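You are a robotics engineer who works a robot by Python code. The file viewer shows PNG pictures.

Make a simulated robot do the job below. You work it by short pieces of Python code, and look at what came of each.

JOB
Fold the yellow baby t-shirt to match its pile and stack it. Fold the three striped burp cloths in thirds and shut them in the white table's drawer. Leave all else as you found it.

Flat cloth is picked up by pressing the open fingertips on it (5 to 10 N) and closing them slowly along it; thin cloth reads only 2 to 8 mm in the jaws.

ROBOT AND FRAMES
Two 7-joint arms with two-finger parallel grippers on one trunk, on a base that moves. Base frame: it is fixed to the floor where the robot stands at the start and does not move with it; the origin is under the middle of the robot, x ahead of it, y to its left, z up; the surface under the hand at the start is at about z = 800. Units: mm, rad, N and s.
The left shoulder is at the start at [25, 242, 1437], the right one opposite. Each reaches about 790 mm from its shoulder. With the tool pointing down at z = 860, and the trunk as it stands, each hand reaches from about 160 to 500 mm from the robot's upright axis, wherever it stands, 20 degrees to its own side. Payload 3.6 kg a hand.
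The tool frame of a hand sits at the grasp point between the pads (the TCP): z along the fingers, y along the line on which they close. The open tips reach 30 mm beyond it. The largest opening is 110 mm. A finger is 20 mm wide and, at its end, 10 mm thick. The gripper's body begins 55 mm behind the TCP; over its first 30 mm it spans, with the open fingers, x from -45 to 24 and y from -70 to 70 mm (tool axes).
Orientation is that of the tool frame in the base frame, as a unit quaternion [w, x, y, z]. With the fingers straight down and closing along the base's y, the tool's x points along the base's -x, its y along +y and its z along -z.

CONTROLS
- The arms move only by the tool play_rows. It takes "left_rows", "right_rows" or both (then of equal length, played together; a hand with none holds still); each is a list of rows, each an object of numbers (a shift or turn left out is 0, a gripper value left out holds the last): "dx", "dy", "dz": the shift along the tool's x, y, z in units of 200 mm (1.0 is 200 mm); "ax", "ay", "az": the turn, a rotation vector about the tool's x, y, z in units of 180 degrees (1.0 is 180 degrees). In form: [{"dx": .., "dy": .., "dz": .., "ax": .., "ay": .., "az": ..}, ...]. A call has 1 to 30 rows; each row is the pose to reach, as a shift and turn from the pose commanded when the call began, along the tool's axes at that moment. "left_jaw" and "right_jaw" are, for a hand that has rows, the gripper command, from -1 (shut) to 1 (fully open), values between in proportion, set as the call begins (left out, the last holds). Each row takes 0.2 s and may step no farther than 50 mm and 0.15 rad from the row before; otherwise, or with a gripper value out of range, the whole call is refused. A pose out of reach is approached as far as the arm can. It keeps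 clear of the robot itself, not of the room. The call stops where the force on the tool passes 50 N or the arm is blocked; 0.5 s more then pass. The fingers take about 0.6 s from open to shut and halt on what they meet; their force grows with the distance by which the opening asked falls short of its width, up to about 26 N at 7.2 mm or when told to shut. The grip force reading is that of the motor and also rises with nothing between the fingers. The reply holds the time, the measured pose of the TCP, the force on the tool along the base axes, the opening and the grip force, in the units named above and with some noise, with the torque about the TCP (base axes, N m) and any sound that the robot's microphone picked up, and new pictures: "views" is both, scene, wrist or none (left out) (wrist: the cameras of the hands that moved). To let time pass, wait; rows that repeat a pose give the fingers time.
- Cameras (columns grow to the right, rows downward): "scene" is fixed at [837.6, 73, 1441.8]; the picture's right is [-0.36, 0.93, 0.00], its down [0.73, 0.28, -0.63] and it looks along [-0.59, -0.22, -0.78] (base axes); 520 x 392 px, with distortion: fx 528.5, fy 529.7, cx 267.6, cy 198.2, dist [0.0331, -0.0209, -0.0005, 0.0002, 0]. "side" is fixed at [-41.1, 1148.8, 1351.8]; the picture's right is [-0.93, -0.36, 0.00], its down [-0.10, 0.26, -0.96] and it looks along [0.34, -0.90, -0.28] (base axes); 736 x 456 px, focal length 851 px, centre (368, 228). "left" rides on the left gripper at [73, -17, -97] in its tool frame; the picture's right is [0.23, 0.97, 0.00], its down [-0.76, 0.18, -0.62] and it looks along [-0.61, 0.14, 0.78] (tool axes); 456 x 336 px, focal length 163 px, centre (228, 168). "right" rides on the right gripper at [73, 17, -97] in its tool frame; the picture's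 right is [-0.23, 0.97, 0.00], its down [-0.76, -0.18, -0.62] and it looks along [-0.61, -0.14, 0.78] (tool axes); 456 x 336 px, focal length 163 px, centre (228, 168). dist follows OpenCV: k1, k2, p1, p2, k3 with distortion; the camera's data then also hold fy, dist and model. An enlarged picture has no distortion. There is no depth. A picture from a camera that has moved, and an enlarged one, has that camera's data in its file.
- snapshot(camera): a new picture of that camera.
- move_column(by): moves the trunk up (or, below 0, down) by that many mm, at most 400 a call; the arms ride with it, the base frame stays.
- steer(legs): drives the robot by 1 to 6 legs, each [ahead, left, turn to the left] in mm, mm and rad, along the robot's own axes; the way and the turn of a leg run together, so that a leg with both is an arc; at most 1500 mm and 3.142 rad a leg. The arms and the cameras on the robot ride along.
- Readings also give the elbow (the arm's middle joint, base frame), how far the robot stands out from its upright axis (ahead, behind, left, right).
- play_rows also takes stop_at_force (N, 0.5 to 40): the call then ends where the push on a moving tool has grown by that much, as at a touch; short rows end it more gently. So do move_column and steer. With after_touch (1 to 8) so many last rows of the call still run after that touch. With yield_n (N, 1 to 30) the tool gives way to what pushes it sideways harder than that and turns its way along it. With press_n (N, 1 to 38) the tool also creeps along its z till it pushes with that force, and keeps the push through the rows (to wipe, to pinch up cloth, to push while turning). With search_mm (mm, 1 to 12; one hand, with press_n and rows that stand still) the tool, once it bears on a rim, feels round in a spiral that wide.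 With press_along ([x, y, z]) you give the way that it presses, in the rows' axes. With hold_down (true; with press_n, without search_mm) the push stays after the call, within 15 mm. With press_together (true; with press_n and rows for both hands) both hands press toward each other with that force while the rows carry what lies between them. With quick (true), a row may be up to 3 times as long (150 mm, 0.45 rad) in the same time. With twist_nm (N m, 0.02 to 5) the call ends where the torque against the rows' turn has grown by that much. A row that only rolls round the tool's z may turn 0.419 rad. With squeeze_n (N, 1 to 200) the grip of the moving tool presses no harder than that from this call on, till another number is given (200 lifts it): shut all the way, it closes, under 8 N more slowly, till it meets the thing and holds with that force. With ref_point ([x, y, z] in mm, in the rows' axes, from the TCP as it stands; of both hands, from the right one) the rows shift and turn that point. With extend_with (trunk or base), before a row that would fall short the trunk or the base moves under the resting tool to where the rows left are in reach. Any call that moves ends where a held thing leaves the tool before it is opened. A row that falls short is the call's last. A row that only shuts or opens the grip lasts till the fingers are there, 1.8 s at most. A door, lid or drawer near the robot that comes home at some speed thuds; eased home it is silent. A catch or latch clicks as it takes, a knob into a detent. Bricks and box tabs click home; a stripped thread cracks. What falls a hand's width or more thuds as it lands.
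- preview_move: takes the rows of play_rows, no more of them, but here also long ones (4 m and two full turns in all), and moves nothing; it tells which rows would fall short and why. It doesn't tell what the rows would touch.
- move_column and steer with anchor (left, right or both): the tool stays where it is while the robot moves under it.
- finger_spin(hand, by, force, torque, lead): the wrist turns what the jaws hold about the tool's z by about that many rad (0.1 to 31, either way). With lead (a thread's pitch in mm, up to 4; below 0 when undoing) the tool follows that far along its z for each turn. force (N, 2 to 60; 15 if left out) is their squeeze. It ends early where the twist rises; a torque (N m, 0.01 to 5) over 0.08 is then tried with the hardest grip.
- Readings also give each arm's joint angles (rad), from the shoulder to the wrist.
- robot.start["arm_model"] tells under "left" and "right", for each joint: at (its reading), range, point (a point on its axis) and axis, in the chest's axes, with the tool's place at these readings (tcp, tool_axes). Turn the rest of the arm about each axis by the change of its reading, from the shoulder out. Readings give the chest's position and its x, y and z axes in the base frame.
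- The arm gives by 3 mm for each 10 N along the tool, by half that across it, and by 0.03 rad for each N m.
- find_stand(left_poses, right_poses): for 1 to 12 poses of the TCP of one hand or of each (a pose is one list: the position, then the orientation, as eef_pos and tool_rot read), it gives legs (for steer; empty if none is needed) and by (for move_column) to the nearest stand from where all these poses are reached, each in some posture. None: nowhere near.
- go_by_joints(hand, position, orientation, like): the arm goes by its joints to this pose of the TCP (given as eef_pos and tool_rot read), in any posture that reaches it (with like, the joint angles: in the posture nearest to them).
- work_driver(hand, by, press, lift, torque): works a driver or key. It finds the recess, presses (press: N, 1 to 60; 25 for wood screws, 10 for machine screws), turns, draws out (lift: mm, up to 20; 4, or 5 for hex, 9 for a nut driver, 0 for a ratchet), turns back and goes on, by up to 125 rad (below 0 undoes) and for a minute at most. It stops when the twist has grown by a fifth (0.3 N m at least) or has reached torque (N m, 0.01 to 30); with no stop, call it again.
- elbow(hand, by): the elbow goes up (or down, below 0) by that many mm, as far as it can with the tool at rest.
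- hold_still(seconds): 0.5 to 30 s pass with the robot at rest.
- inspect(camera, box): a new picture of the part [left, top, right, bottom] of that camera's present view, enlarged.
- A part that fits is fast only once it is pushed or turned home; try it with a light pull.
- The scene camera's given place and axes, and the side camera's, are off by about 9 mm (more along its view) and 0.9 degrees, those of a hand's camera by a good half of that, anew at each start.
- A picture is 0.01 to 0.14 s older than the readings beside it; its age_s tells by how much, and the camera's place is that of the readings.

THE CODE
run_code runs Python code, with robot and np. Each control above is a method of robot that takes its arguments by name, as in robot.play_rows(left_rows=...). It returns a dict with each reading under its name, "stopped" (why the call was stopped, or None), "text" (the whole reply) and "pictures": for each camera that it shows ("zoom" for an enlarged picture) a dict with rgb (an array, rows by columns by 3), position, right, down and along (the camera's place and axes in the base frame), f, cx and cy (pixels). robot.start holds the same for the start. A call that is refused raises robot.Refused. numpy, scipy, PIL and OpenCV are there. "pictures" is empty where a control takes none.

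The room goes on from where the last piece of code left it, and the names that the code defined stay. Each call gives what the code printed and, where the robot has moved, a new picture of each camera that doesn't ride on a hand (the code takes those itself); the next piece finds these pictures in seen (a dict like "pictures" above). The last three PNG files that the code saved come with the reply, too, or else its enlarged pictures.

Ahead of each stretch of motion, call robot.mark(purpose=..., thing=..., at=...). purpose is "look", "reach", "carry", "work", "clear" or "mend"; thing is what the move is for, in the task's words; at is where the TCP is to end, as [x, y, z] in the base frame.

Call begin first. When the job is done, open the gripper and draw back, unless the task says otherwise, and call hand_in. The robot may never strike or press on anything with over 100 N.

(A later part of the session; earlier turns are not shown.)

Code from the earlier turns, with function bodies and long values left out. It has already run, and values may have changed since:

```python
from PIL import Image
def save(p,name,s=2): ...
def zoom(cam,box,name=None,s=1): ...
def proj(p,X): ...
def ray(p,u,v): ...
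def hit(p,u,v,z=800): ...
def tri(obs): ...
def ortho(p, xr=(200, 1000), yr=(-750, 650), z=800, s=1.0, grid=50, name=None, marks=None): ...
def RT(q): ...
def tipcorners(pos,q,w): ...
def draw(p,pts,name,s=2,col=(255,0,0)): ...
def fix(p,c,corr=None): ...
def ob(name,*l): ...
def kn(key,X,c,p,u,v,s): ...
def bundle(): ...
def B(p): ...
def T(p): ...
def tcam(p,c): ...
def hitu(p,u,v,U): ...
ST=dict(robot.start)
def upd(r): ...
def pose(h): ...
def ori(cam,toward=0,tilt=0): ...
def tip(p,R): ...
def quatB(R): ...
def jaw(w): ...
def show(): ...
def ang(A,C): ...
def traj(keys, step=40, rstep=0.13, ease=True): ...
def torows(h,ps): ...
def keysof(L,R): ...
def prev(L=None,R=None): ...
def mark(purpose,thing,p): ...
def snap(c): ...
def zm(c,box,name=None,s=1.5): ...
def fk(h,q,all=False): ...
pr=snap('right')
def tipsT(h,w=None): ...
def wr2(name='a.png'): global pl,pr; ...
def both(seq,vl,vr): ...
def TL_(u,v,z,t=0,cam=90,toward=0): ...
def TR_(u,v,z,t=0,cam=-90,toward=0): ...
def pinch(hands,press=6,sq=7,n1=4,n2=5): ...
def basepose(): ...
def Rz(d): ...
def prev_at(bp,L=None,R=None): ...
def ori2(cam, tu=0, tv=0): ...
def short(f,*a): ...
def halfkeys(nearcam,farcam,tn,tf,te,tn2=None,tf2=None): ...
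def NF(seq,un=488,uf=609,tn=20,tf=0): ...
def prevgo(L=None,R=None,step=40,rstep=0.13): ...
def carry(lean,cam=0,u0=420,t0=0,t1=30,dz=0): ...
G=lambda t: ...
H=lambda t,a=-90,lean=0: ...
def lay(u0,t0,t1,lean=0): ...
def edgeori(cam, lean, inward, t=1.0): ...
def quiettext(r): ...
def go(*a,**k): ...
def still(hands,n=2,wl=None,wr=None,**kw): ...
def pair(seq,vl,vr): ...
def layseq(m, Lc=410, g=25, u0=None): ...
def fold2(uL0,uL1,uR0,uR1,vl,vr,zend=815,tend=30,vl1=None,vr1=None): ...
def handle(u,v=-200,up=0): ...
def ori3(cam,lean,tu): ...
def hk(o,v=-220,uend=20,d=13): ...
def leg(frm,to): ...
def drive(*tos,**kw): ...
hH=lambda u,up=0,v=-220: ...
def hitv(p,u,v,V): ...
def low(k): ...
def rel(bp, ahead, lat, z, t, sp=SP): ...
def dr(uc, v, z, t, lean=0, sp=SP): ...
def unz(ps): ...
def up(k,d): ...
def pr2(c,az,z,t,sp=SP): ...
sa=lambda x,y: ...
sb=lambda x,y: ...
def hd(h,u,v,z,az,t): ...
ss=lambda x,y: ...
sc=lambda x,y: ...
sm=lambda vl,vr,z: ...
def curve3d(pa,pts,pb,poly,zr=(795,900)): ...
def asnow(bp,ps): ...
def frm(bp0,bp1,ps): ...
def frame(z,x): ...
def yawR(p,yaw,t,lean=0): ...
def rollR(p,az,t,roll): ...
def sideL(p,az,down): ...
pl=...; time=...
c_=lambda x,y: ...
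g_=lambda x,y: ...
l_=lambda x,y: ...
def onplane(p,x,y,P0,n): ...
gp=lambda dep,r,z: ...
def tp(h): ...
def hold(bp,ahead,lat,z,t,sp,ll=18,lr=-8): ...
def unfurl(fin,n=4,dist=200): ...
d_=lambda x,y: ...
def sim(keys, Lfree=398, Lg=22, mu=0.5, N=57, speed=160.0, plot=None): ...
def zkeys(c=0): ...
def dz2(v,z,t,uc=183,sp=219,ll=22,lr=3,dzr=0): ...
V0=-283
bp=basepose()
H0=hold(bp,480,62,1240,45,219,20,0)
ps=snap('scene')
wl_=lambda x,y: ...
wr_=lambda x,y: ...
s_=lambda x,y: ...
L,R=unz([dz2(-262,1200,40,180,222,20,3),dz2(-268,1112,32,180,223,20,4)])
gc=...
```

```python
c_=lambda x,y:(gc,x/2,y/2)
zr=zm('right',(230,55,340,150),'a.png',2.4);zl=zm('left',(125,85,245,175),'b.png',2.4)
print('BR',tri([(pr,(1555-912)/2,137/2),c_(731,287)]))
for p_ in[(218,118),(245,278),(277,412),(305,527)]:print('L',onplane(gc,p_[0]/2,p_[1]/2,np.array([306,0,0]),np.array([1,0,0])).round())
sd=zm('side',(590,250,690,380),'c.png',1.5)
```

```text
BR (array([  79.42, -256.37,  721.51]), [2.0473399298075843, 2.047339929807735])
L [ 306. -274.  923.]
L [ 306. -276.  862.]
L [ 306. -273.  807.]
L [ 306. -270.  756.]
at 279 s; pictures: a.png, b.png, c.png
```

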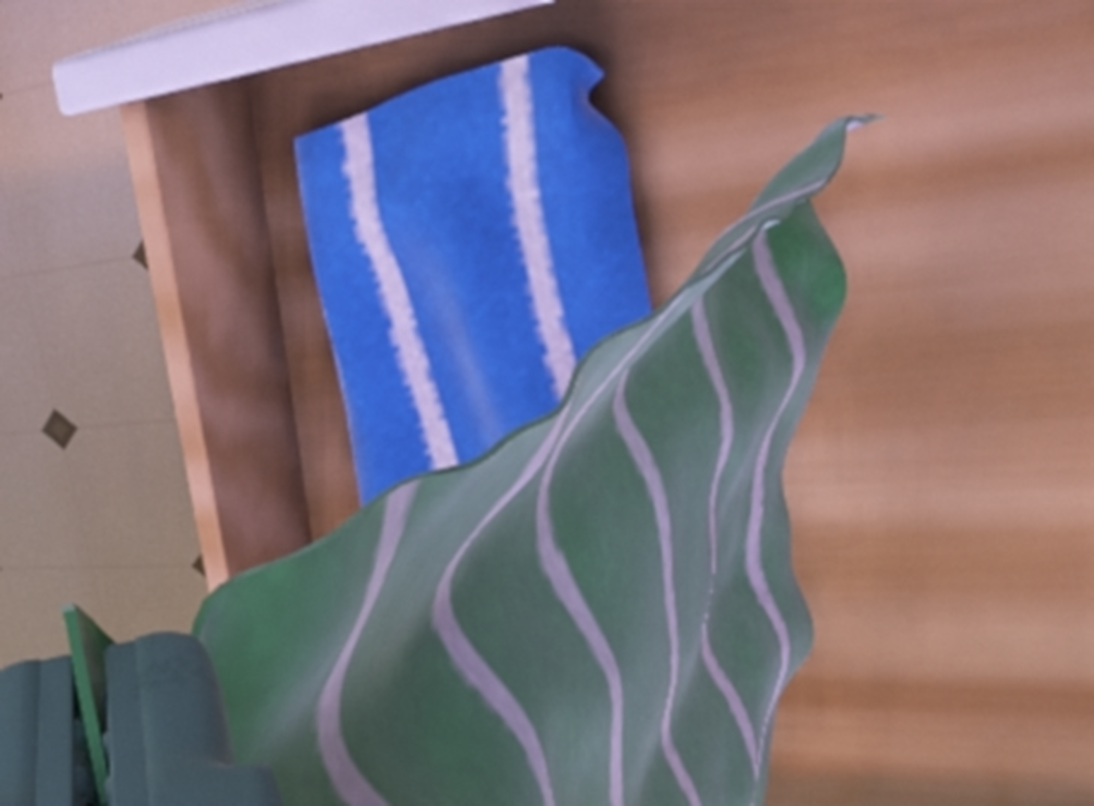

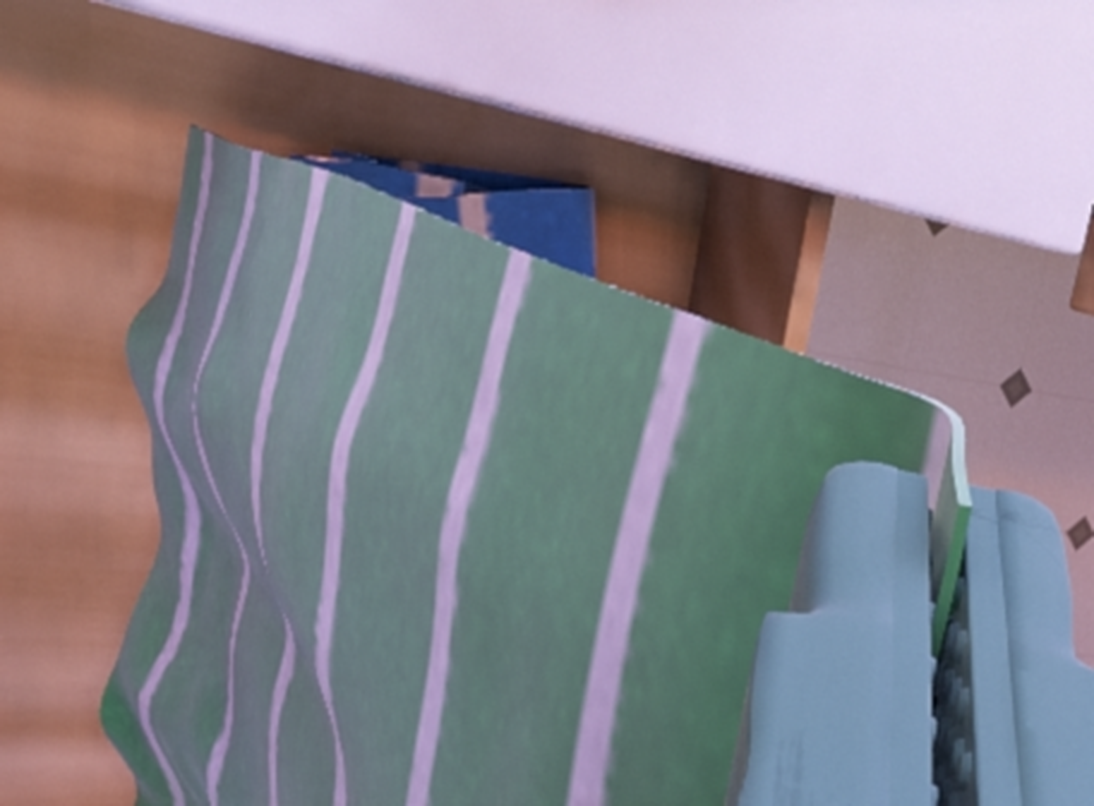

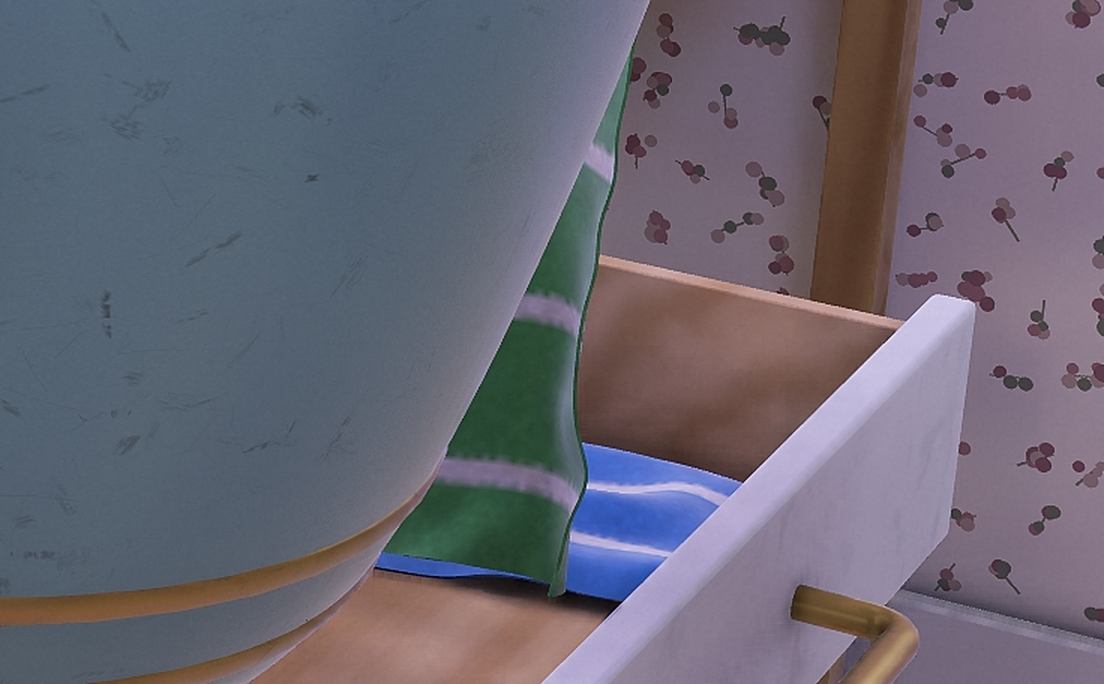

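```python
ZK=lambda ks,v0=V0:unz([dz2(v0+x,690+z,t,180,223,21,4,-2) for x,z,t in ks])
L,R=ZK([(-15,412,33),(12,393,32),(78,372,28),(138,325,22),(162,280,16)])
if prevgo(L,R):
    mark('work','green striped burp cloth',R[-1][0])
    go(L,R,step=26)
    time.sleep(0.5)
    wr2('c.png');gc=zm('scene',(130,20,330,180),'a.png',2)
    a=ortho(pl,(20,350),(-340,-60),692,2.5);b=ortho(pr,(20,350),(-340,-60),692,2.5)
    Image.fromarray(np.hstack([a,b])).save('b.png')
```

```text
8 rows: every row is in reach
left tcp [ 280.7 -113.4  997. ] tip [ 291.4 -121.1  970.1] z [ 0.36 -0.26 -0.9 ] x [0.93 0.1  0.35] w 1.8 gf 26.2 F [-0.  -0.3  0.7] q [ 1.4   0.49 -1.76  2.2   1.87 -2.36  1.03] el [ 499.  -72. 1212.]
right tcp [  71.  -111.6  999. ] tip [  68.8 -120.   970.3] z [-0.07 -0.28 -0.96] x [-1.    0.02  0.07] w 2.2 gf 26.5 F [ 0.2  0.5 -0.1] q [ 0.89  0.35 -1.25  2.19  2.58  2.79  1.88] el [-189.  -61. 1088.]
t 281.8 base [115. 230.   0.] -86.9 chest z 1288.3 stopped None
at 282 s; pictures: scene, side, c.png, a.png, b.png
```

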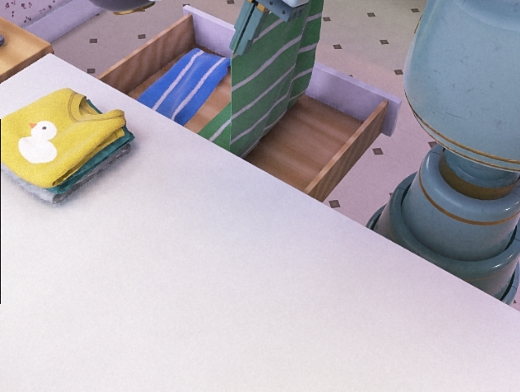

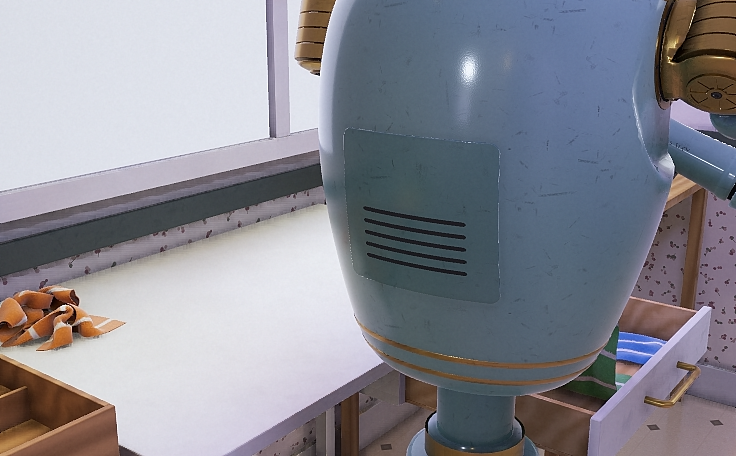

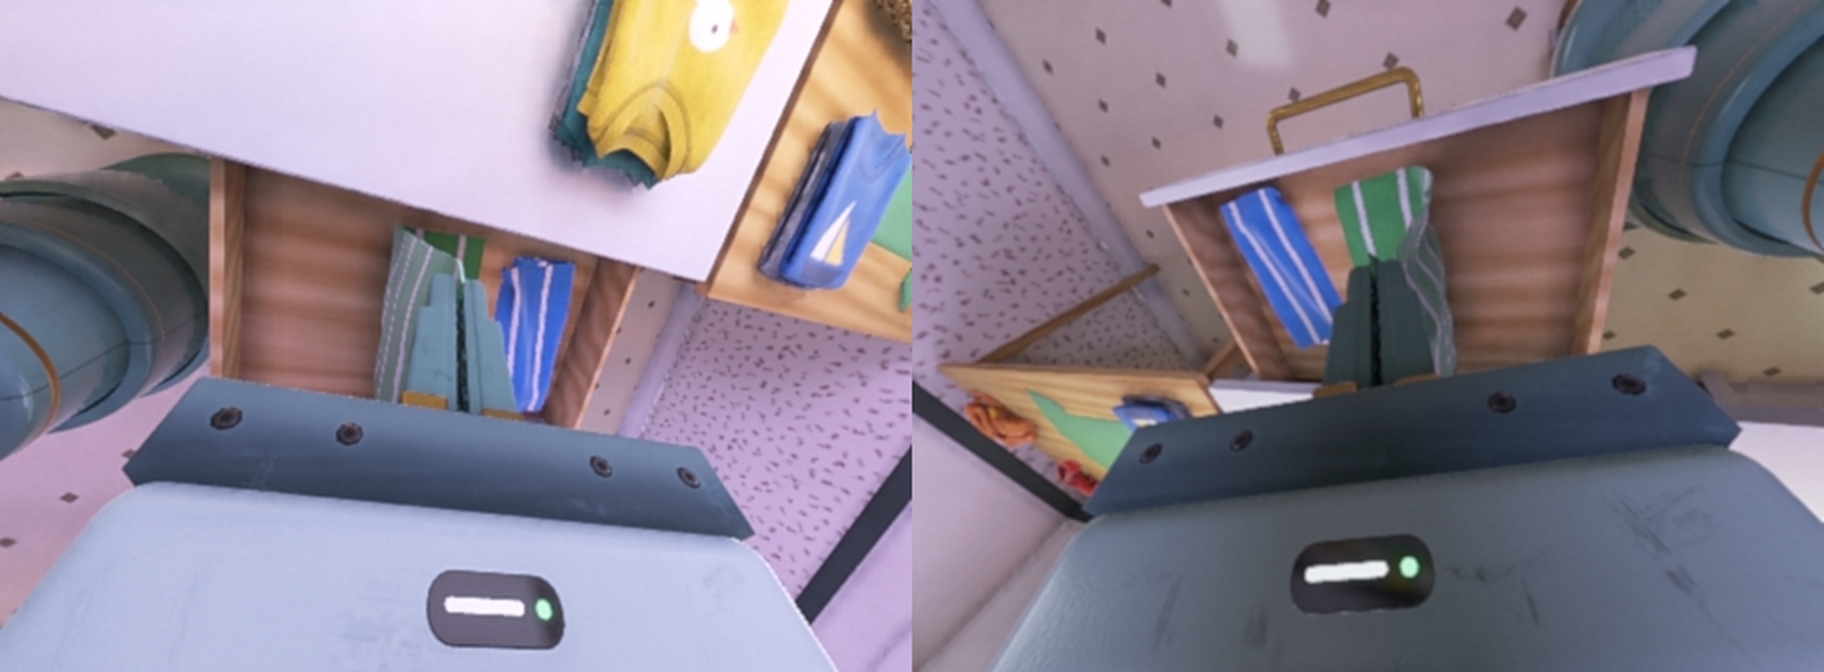

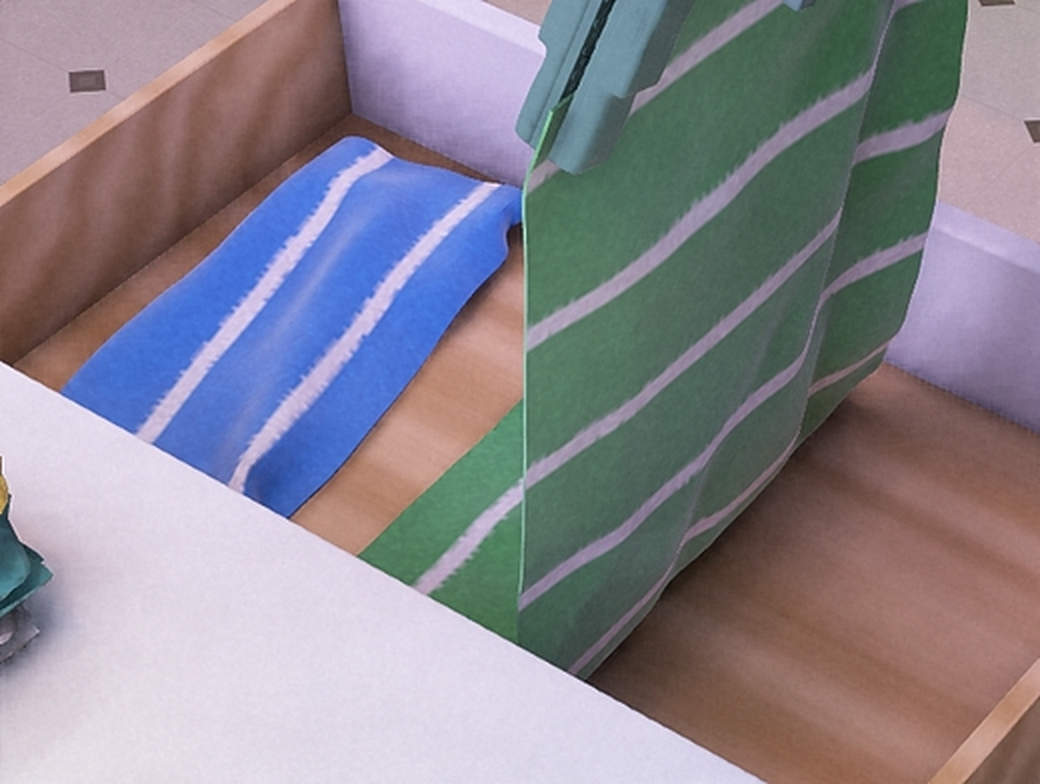

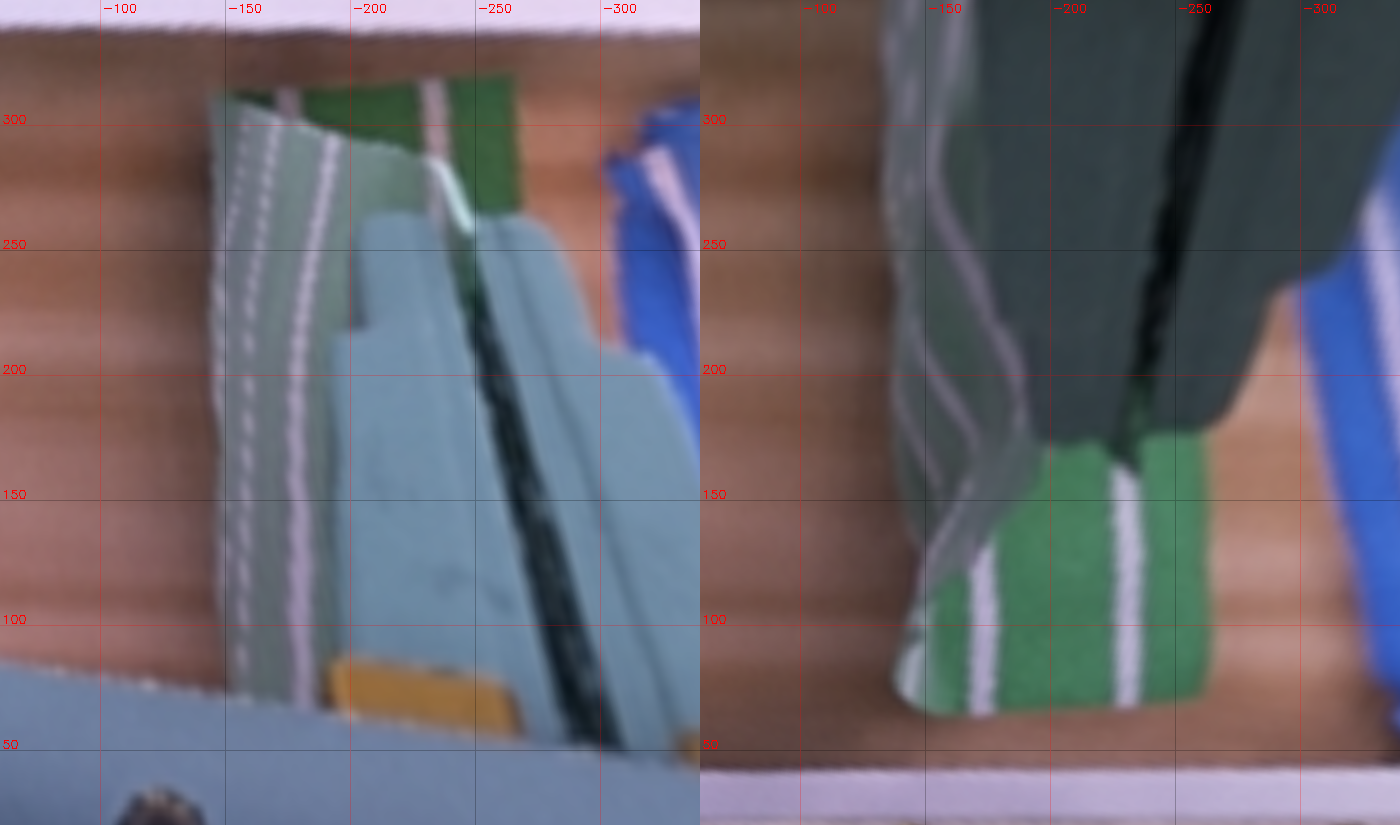

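```python
first=[(-15,412,33),(12,393,32),(78,372,28),(138,325,22),(162,280,16)]
for Lg,mu in[(22,0.5),(22,0.3),(22,0.2),(27,0.3)]:
    print(Lg,mu,sim(first,Lg=Lg,mu=mu,speed=120)[0])
rest=lambda c=0:[(166,254,13),(112,218-c,10),(36,171-c,8),(0,137-c,8),(11,116-c,10),(68,83,18),(114,50,26),(131,29,30)]
for Lg,mu in[(22,0.3),(27,0.3),(22,0.2)]:
    for c in(0,6):print(Lg,mu,c,sim(first+rest(c),Lg=Lg,mu=mu,speed=120)[:2])
```

```text
22 0.5 edge 4
22 0.3 edge 11
22 0.2 edge 120
27 0.3 edge 9
22 0.3 0 ('edge 10', [(142, 143), (270, 26)])
22 0.3 6 ('edge 10', [(142, 146), (277, 29)])
27 0.3 0 ('edge 8', [(142, 143), (270, 30)])
27 0.3 6 ('edge 8', [(142, 145), (277, 32)])
22 0.2 0 ('edge 120', [(78, 47), (170, 124), (277, 31)])
22 0.2 6 ('edge 120', [(78, 49), (170, 127), (277, 33)])
at 282 s; pictures: none, as the robot has not moved
```

```python
ZK=lambda ks,v0=V0:unz([dz2(v0+x,690+z,t,184,223,22,4,-2) for x,z,t in ks])
L,R=ZK([(165,254,13),(112,218,10),(35,171,8),(-3,137,9)])
if prevgo(L,R):
    go(L,R,step=26)
    time.sleep(0.3)
    wr2('c.png');gc=zm('scene',(130,20,330,180),'a.png',2)
    a=ortho(pl,(20,350),(-340,-60),696,2.5);b=ortho(pr,(20,350),(-340,-60),696,2.5)
    Image.fromarray(np.hstack([a,b])).save('b.png')
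```

```text
7 rows: every row is in reach
left tcp [ 284.7 -281.7  854.8] tip [ 296.1 -286.2  827.4] z [ 0.38 -0.15 -0.91] x [0.93 0.05 0.37] w 1.8 gf 26.1 F [-0.1 -0.1  0.8] q [ 1.1   0.2  -1.54  1.1   1.32 -1.81 -0.01] el [ 410.  -65. 1127.]
right tcp [  74.9 -281.5  855.9] tip [  72.9 -286.   826.3] z [-0.07 -0.15 -0.99] x [-1.    0.02  0.07] w 2.2 gf 26.0 F [-0.1  0.4 -0.5] q [ 0.6  -0.13 -0.47  1.17  2.5   1.96  1.47] el [ -58.   -3. 1035.]
t 284.8 base [115. 230.   0.] -86.9 chest z 1288.7 stopped None
at 285 s; pictures: scene, side, c.png, a.png, b.png
```

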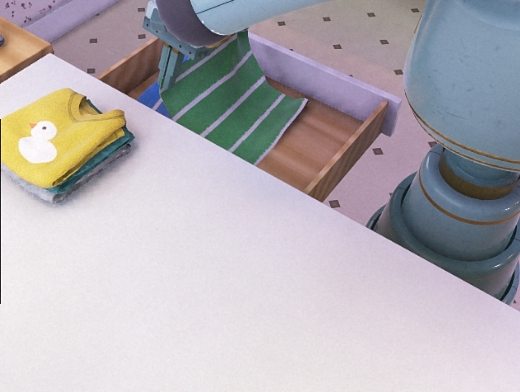

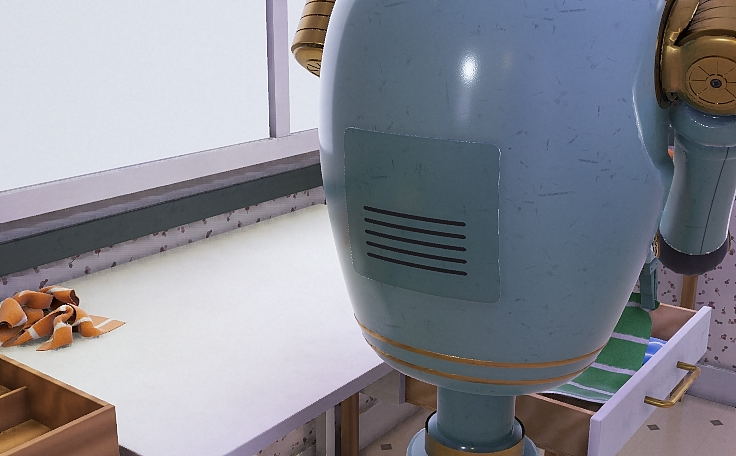

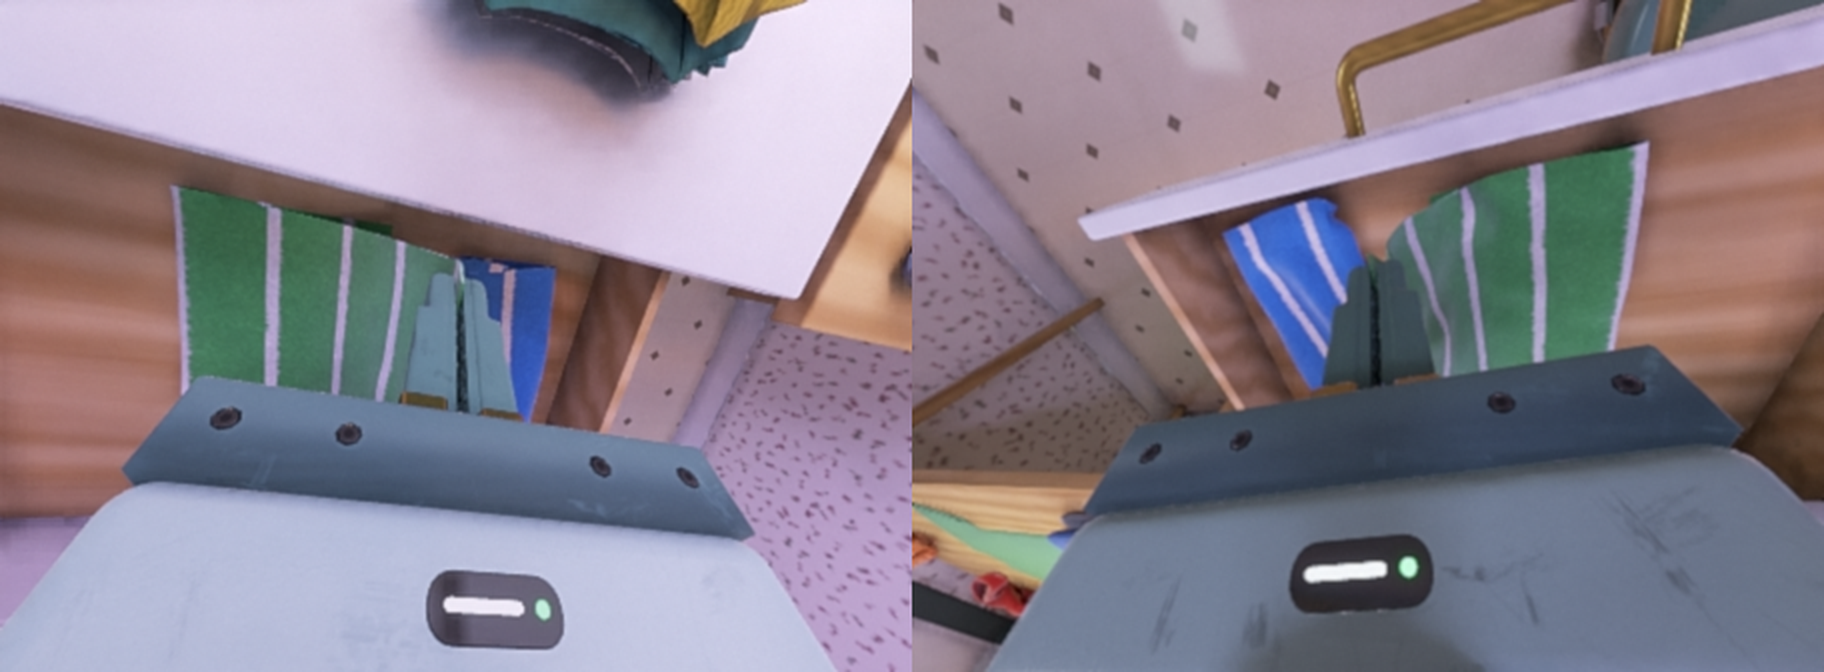

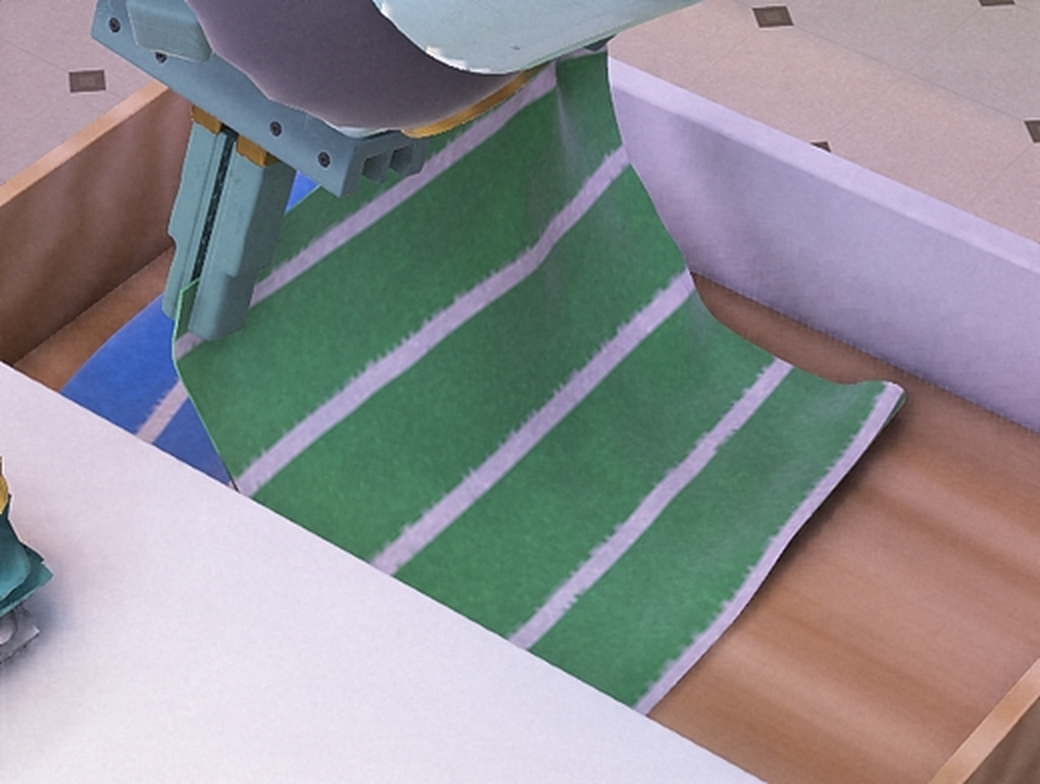

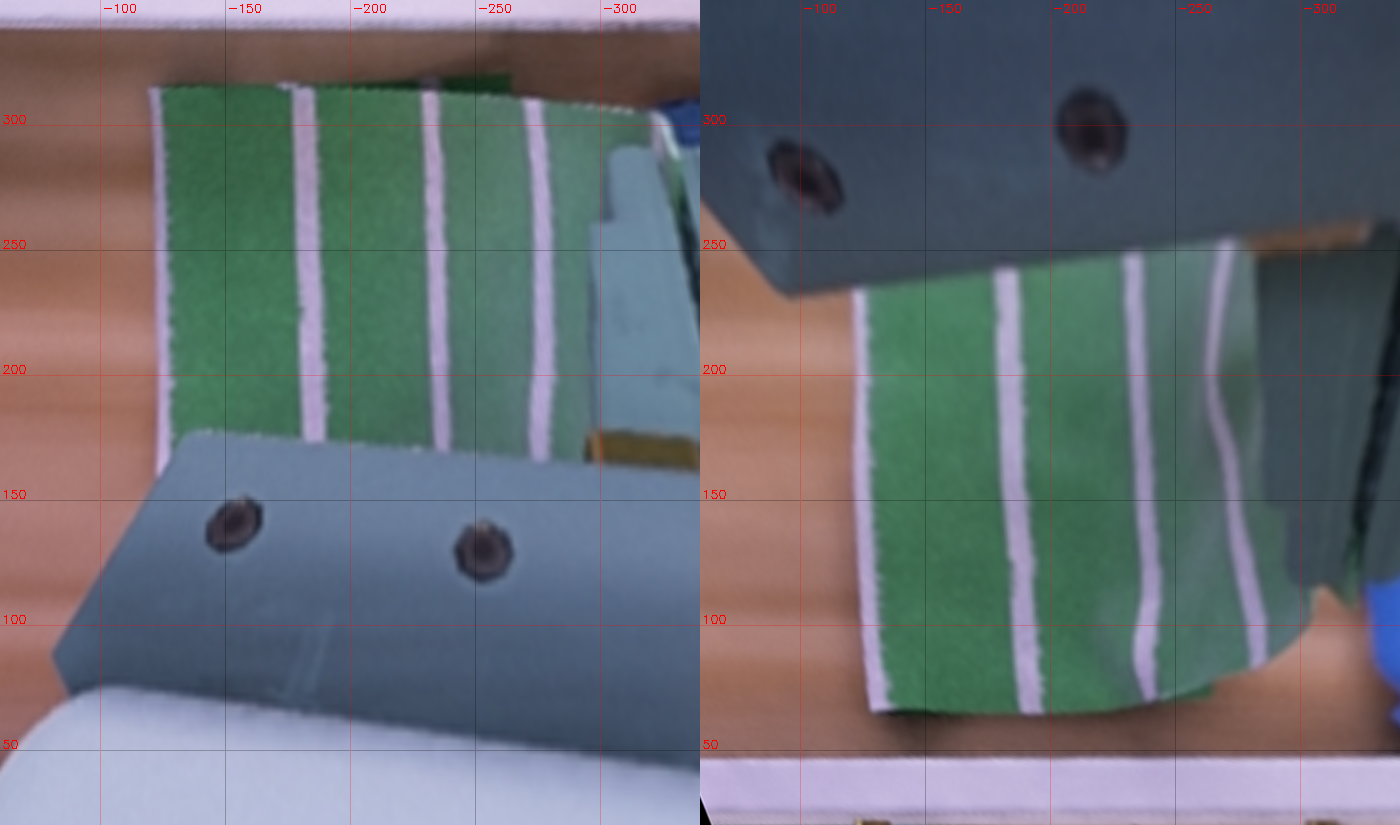

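```python
L,R=ZK([(-11,128,9),(4,111,11),(64,82,18),(112,51,26),(133,29,32)])
if prevgo(L,R):
    go(L,R,step=[14,18,26,24,18])
    time.sleep(0.3)
    wr2('c.png');gc=zm('scene',(130,20,330,180),'a.png',2)
    a=ortho(pl,(20,350),(-340,-60),700,2.5);b=ortho(pr,(20,350),(-340,-60),700,2.5)
    Image.fromarray(np.hstack([a,b])).save('b.png')
```

```text
7 rows: every row is in reach
left tcp [ 282.3 -134.9  742.6] tip [ 293.5 -149.5  718.9] z [ 0.37 -0.49 -0.79] x [0.93 0.2  0.31] w 1.8 gf 26.1 F [ 0.4 -0.4  0.8] q [ 0.75  0.34 -1.78  1.46  0.64 -1.75  0.66] el [ 449.   18. 1047.]
right tcp [  73.9 -133.6  744.3] tip [  71.7 -149.5  718.9] z [-0.07 -0.53 -0.85] x [-1.    0.03  0.06] w 2.2 gf 26.3 F [ 0.1  0.8 -0.2] q [-0.03 -0.03 -0.63  1.49  2.24  1.26  2.09] el [-95. 182. 975.]
t 287.9 base [115. 230.   0.] -86.9 chest z 1288.0 stopped None
at 288 s; pictures: scene, side, c.png, a.png, b.png
```

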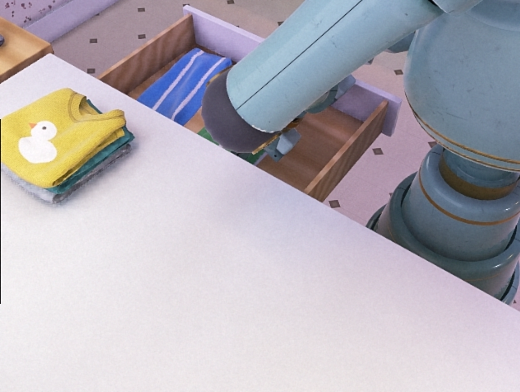

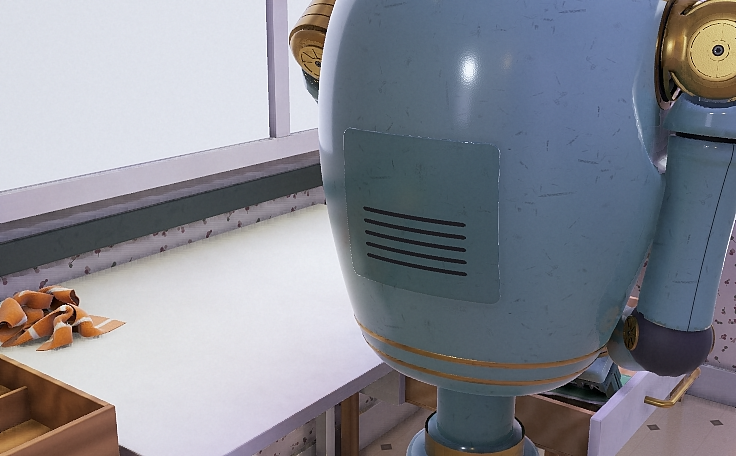

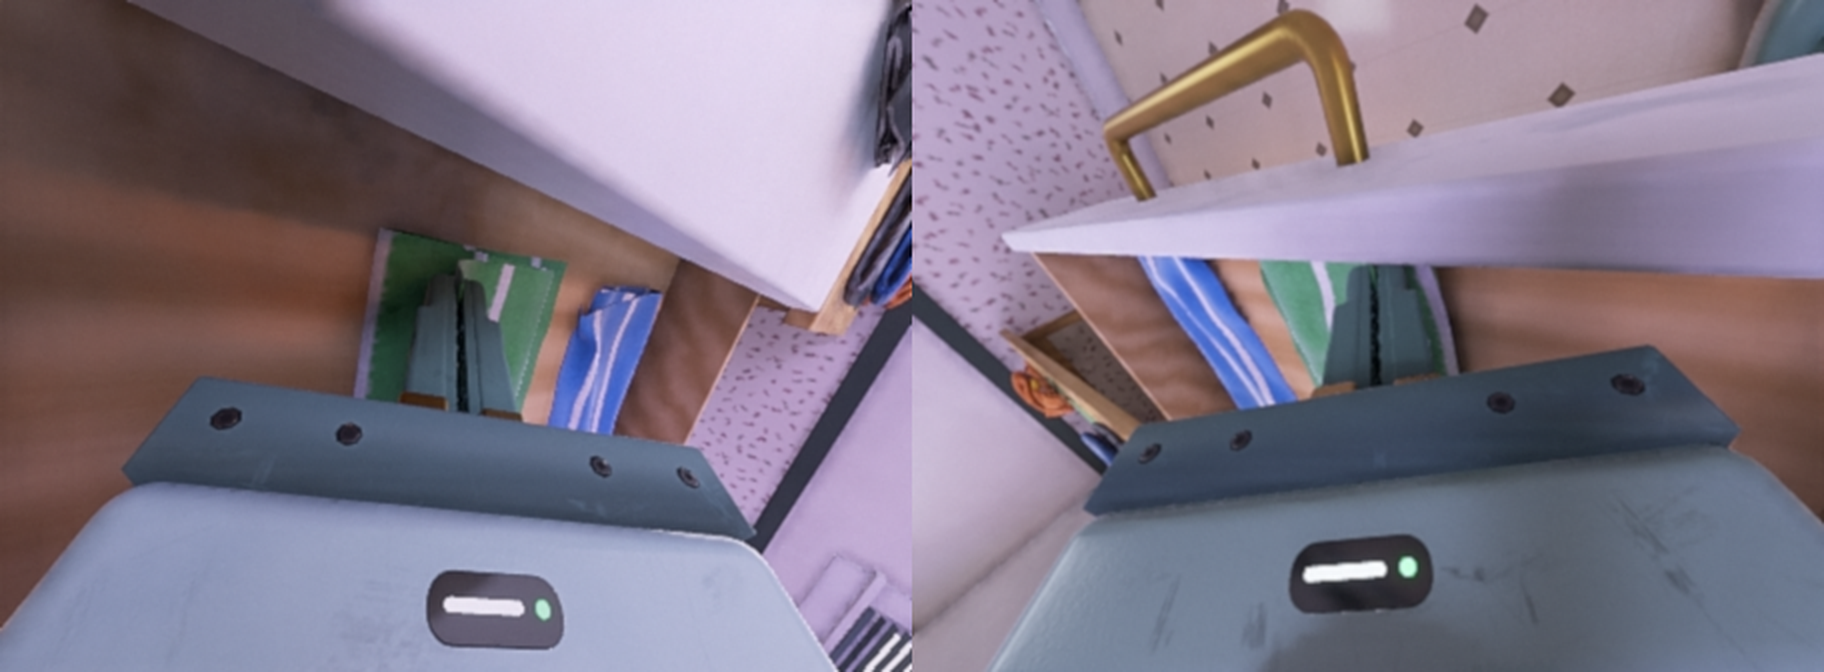

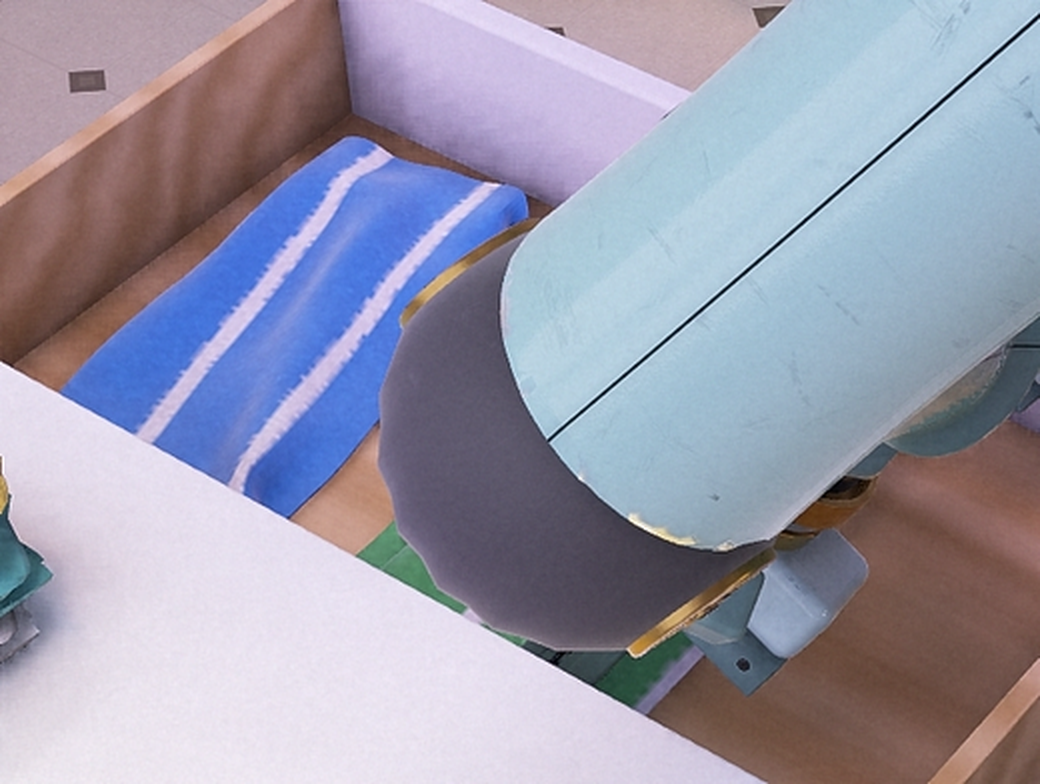

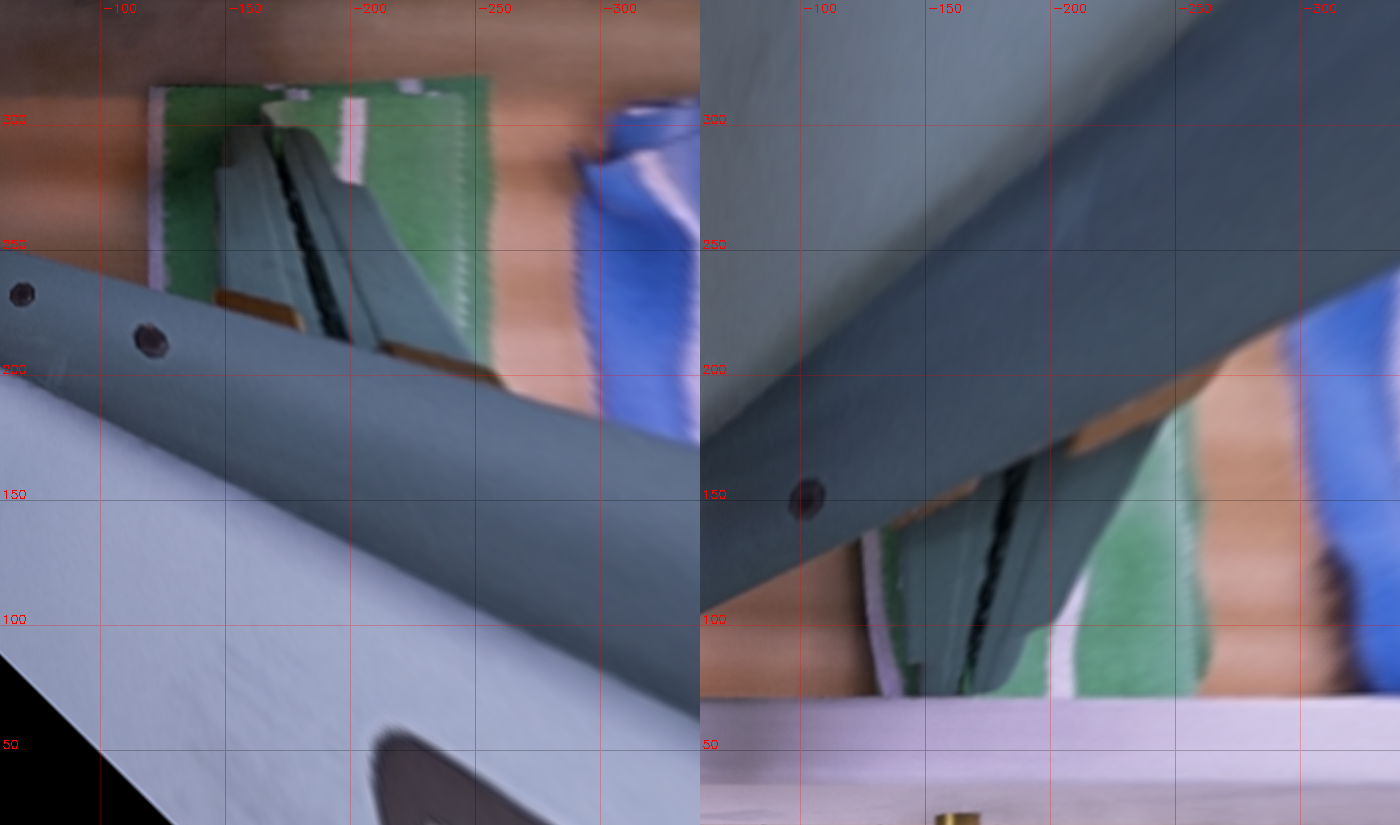

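```python
L,R=ZK([(148,33,30),(168,48,24),(165,120,14)])
if prevgo(L,R):
    mark('clear','green striped burp cloth',R[-1][0])
    go(L,R,wl=24,wr=24,step=[12,18,30])
    time.sleep(0.3)
    wr2('c.png');gc=zm('scene',(130,20,330,180),'a.png',2)
    a=ortho(pl,(20,350),(-340,-60),700,2.5);b=ortho(pr,(20,350),(-340,-60),700,2.5)
    Image.fromarray(np.hstack([a,b])).save('b.png')
```

```text
5 rows: every row is in reach
left tcp [ 284.2 -111.1  837. ] tip [ 295.5 -118.   810.1] z [ 0.38 -0.23 -0.9 ] x [0.93 0.09 0.36] w 23.8 gf 0.1 F [ 0.3 -0.1  0.3] q [ 0.85  0.46 -1.61  1.83  1.23 -2.17  0.63] el [ 485.    1. 1078.]
right tcp [  74.5 -111.2  839.6] tip [  72.6 -118.3  810.5] z [-0.06 -0.24 -0.97] x [-1.    0.01  0.06] w 24.1 gf 0.1 F [-0.1  0.6 -0.3] q [ 0.06 -0.03 -0.64  1.84  2.19  2.09  1.51] el [-95. 155. 975.]
t 289.8 base [115. 230.   0.] -86.9 chest z 1287.8 stopped None
at 290 s; pictures: scene, side, c.png, a.png, b.png
```

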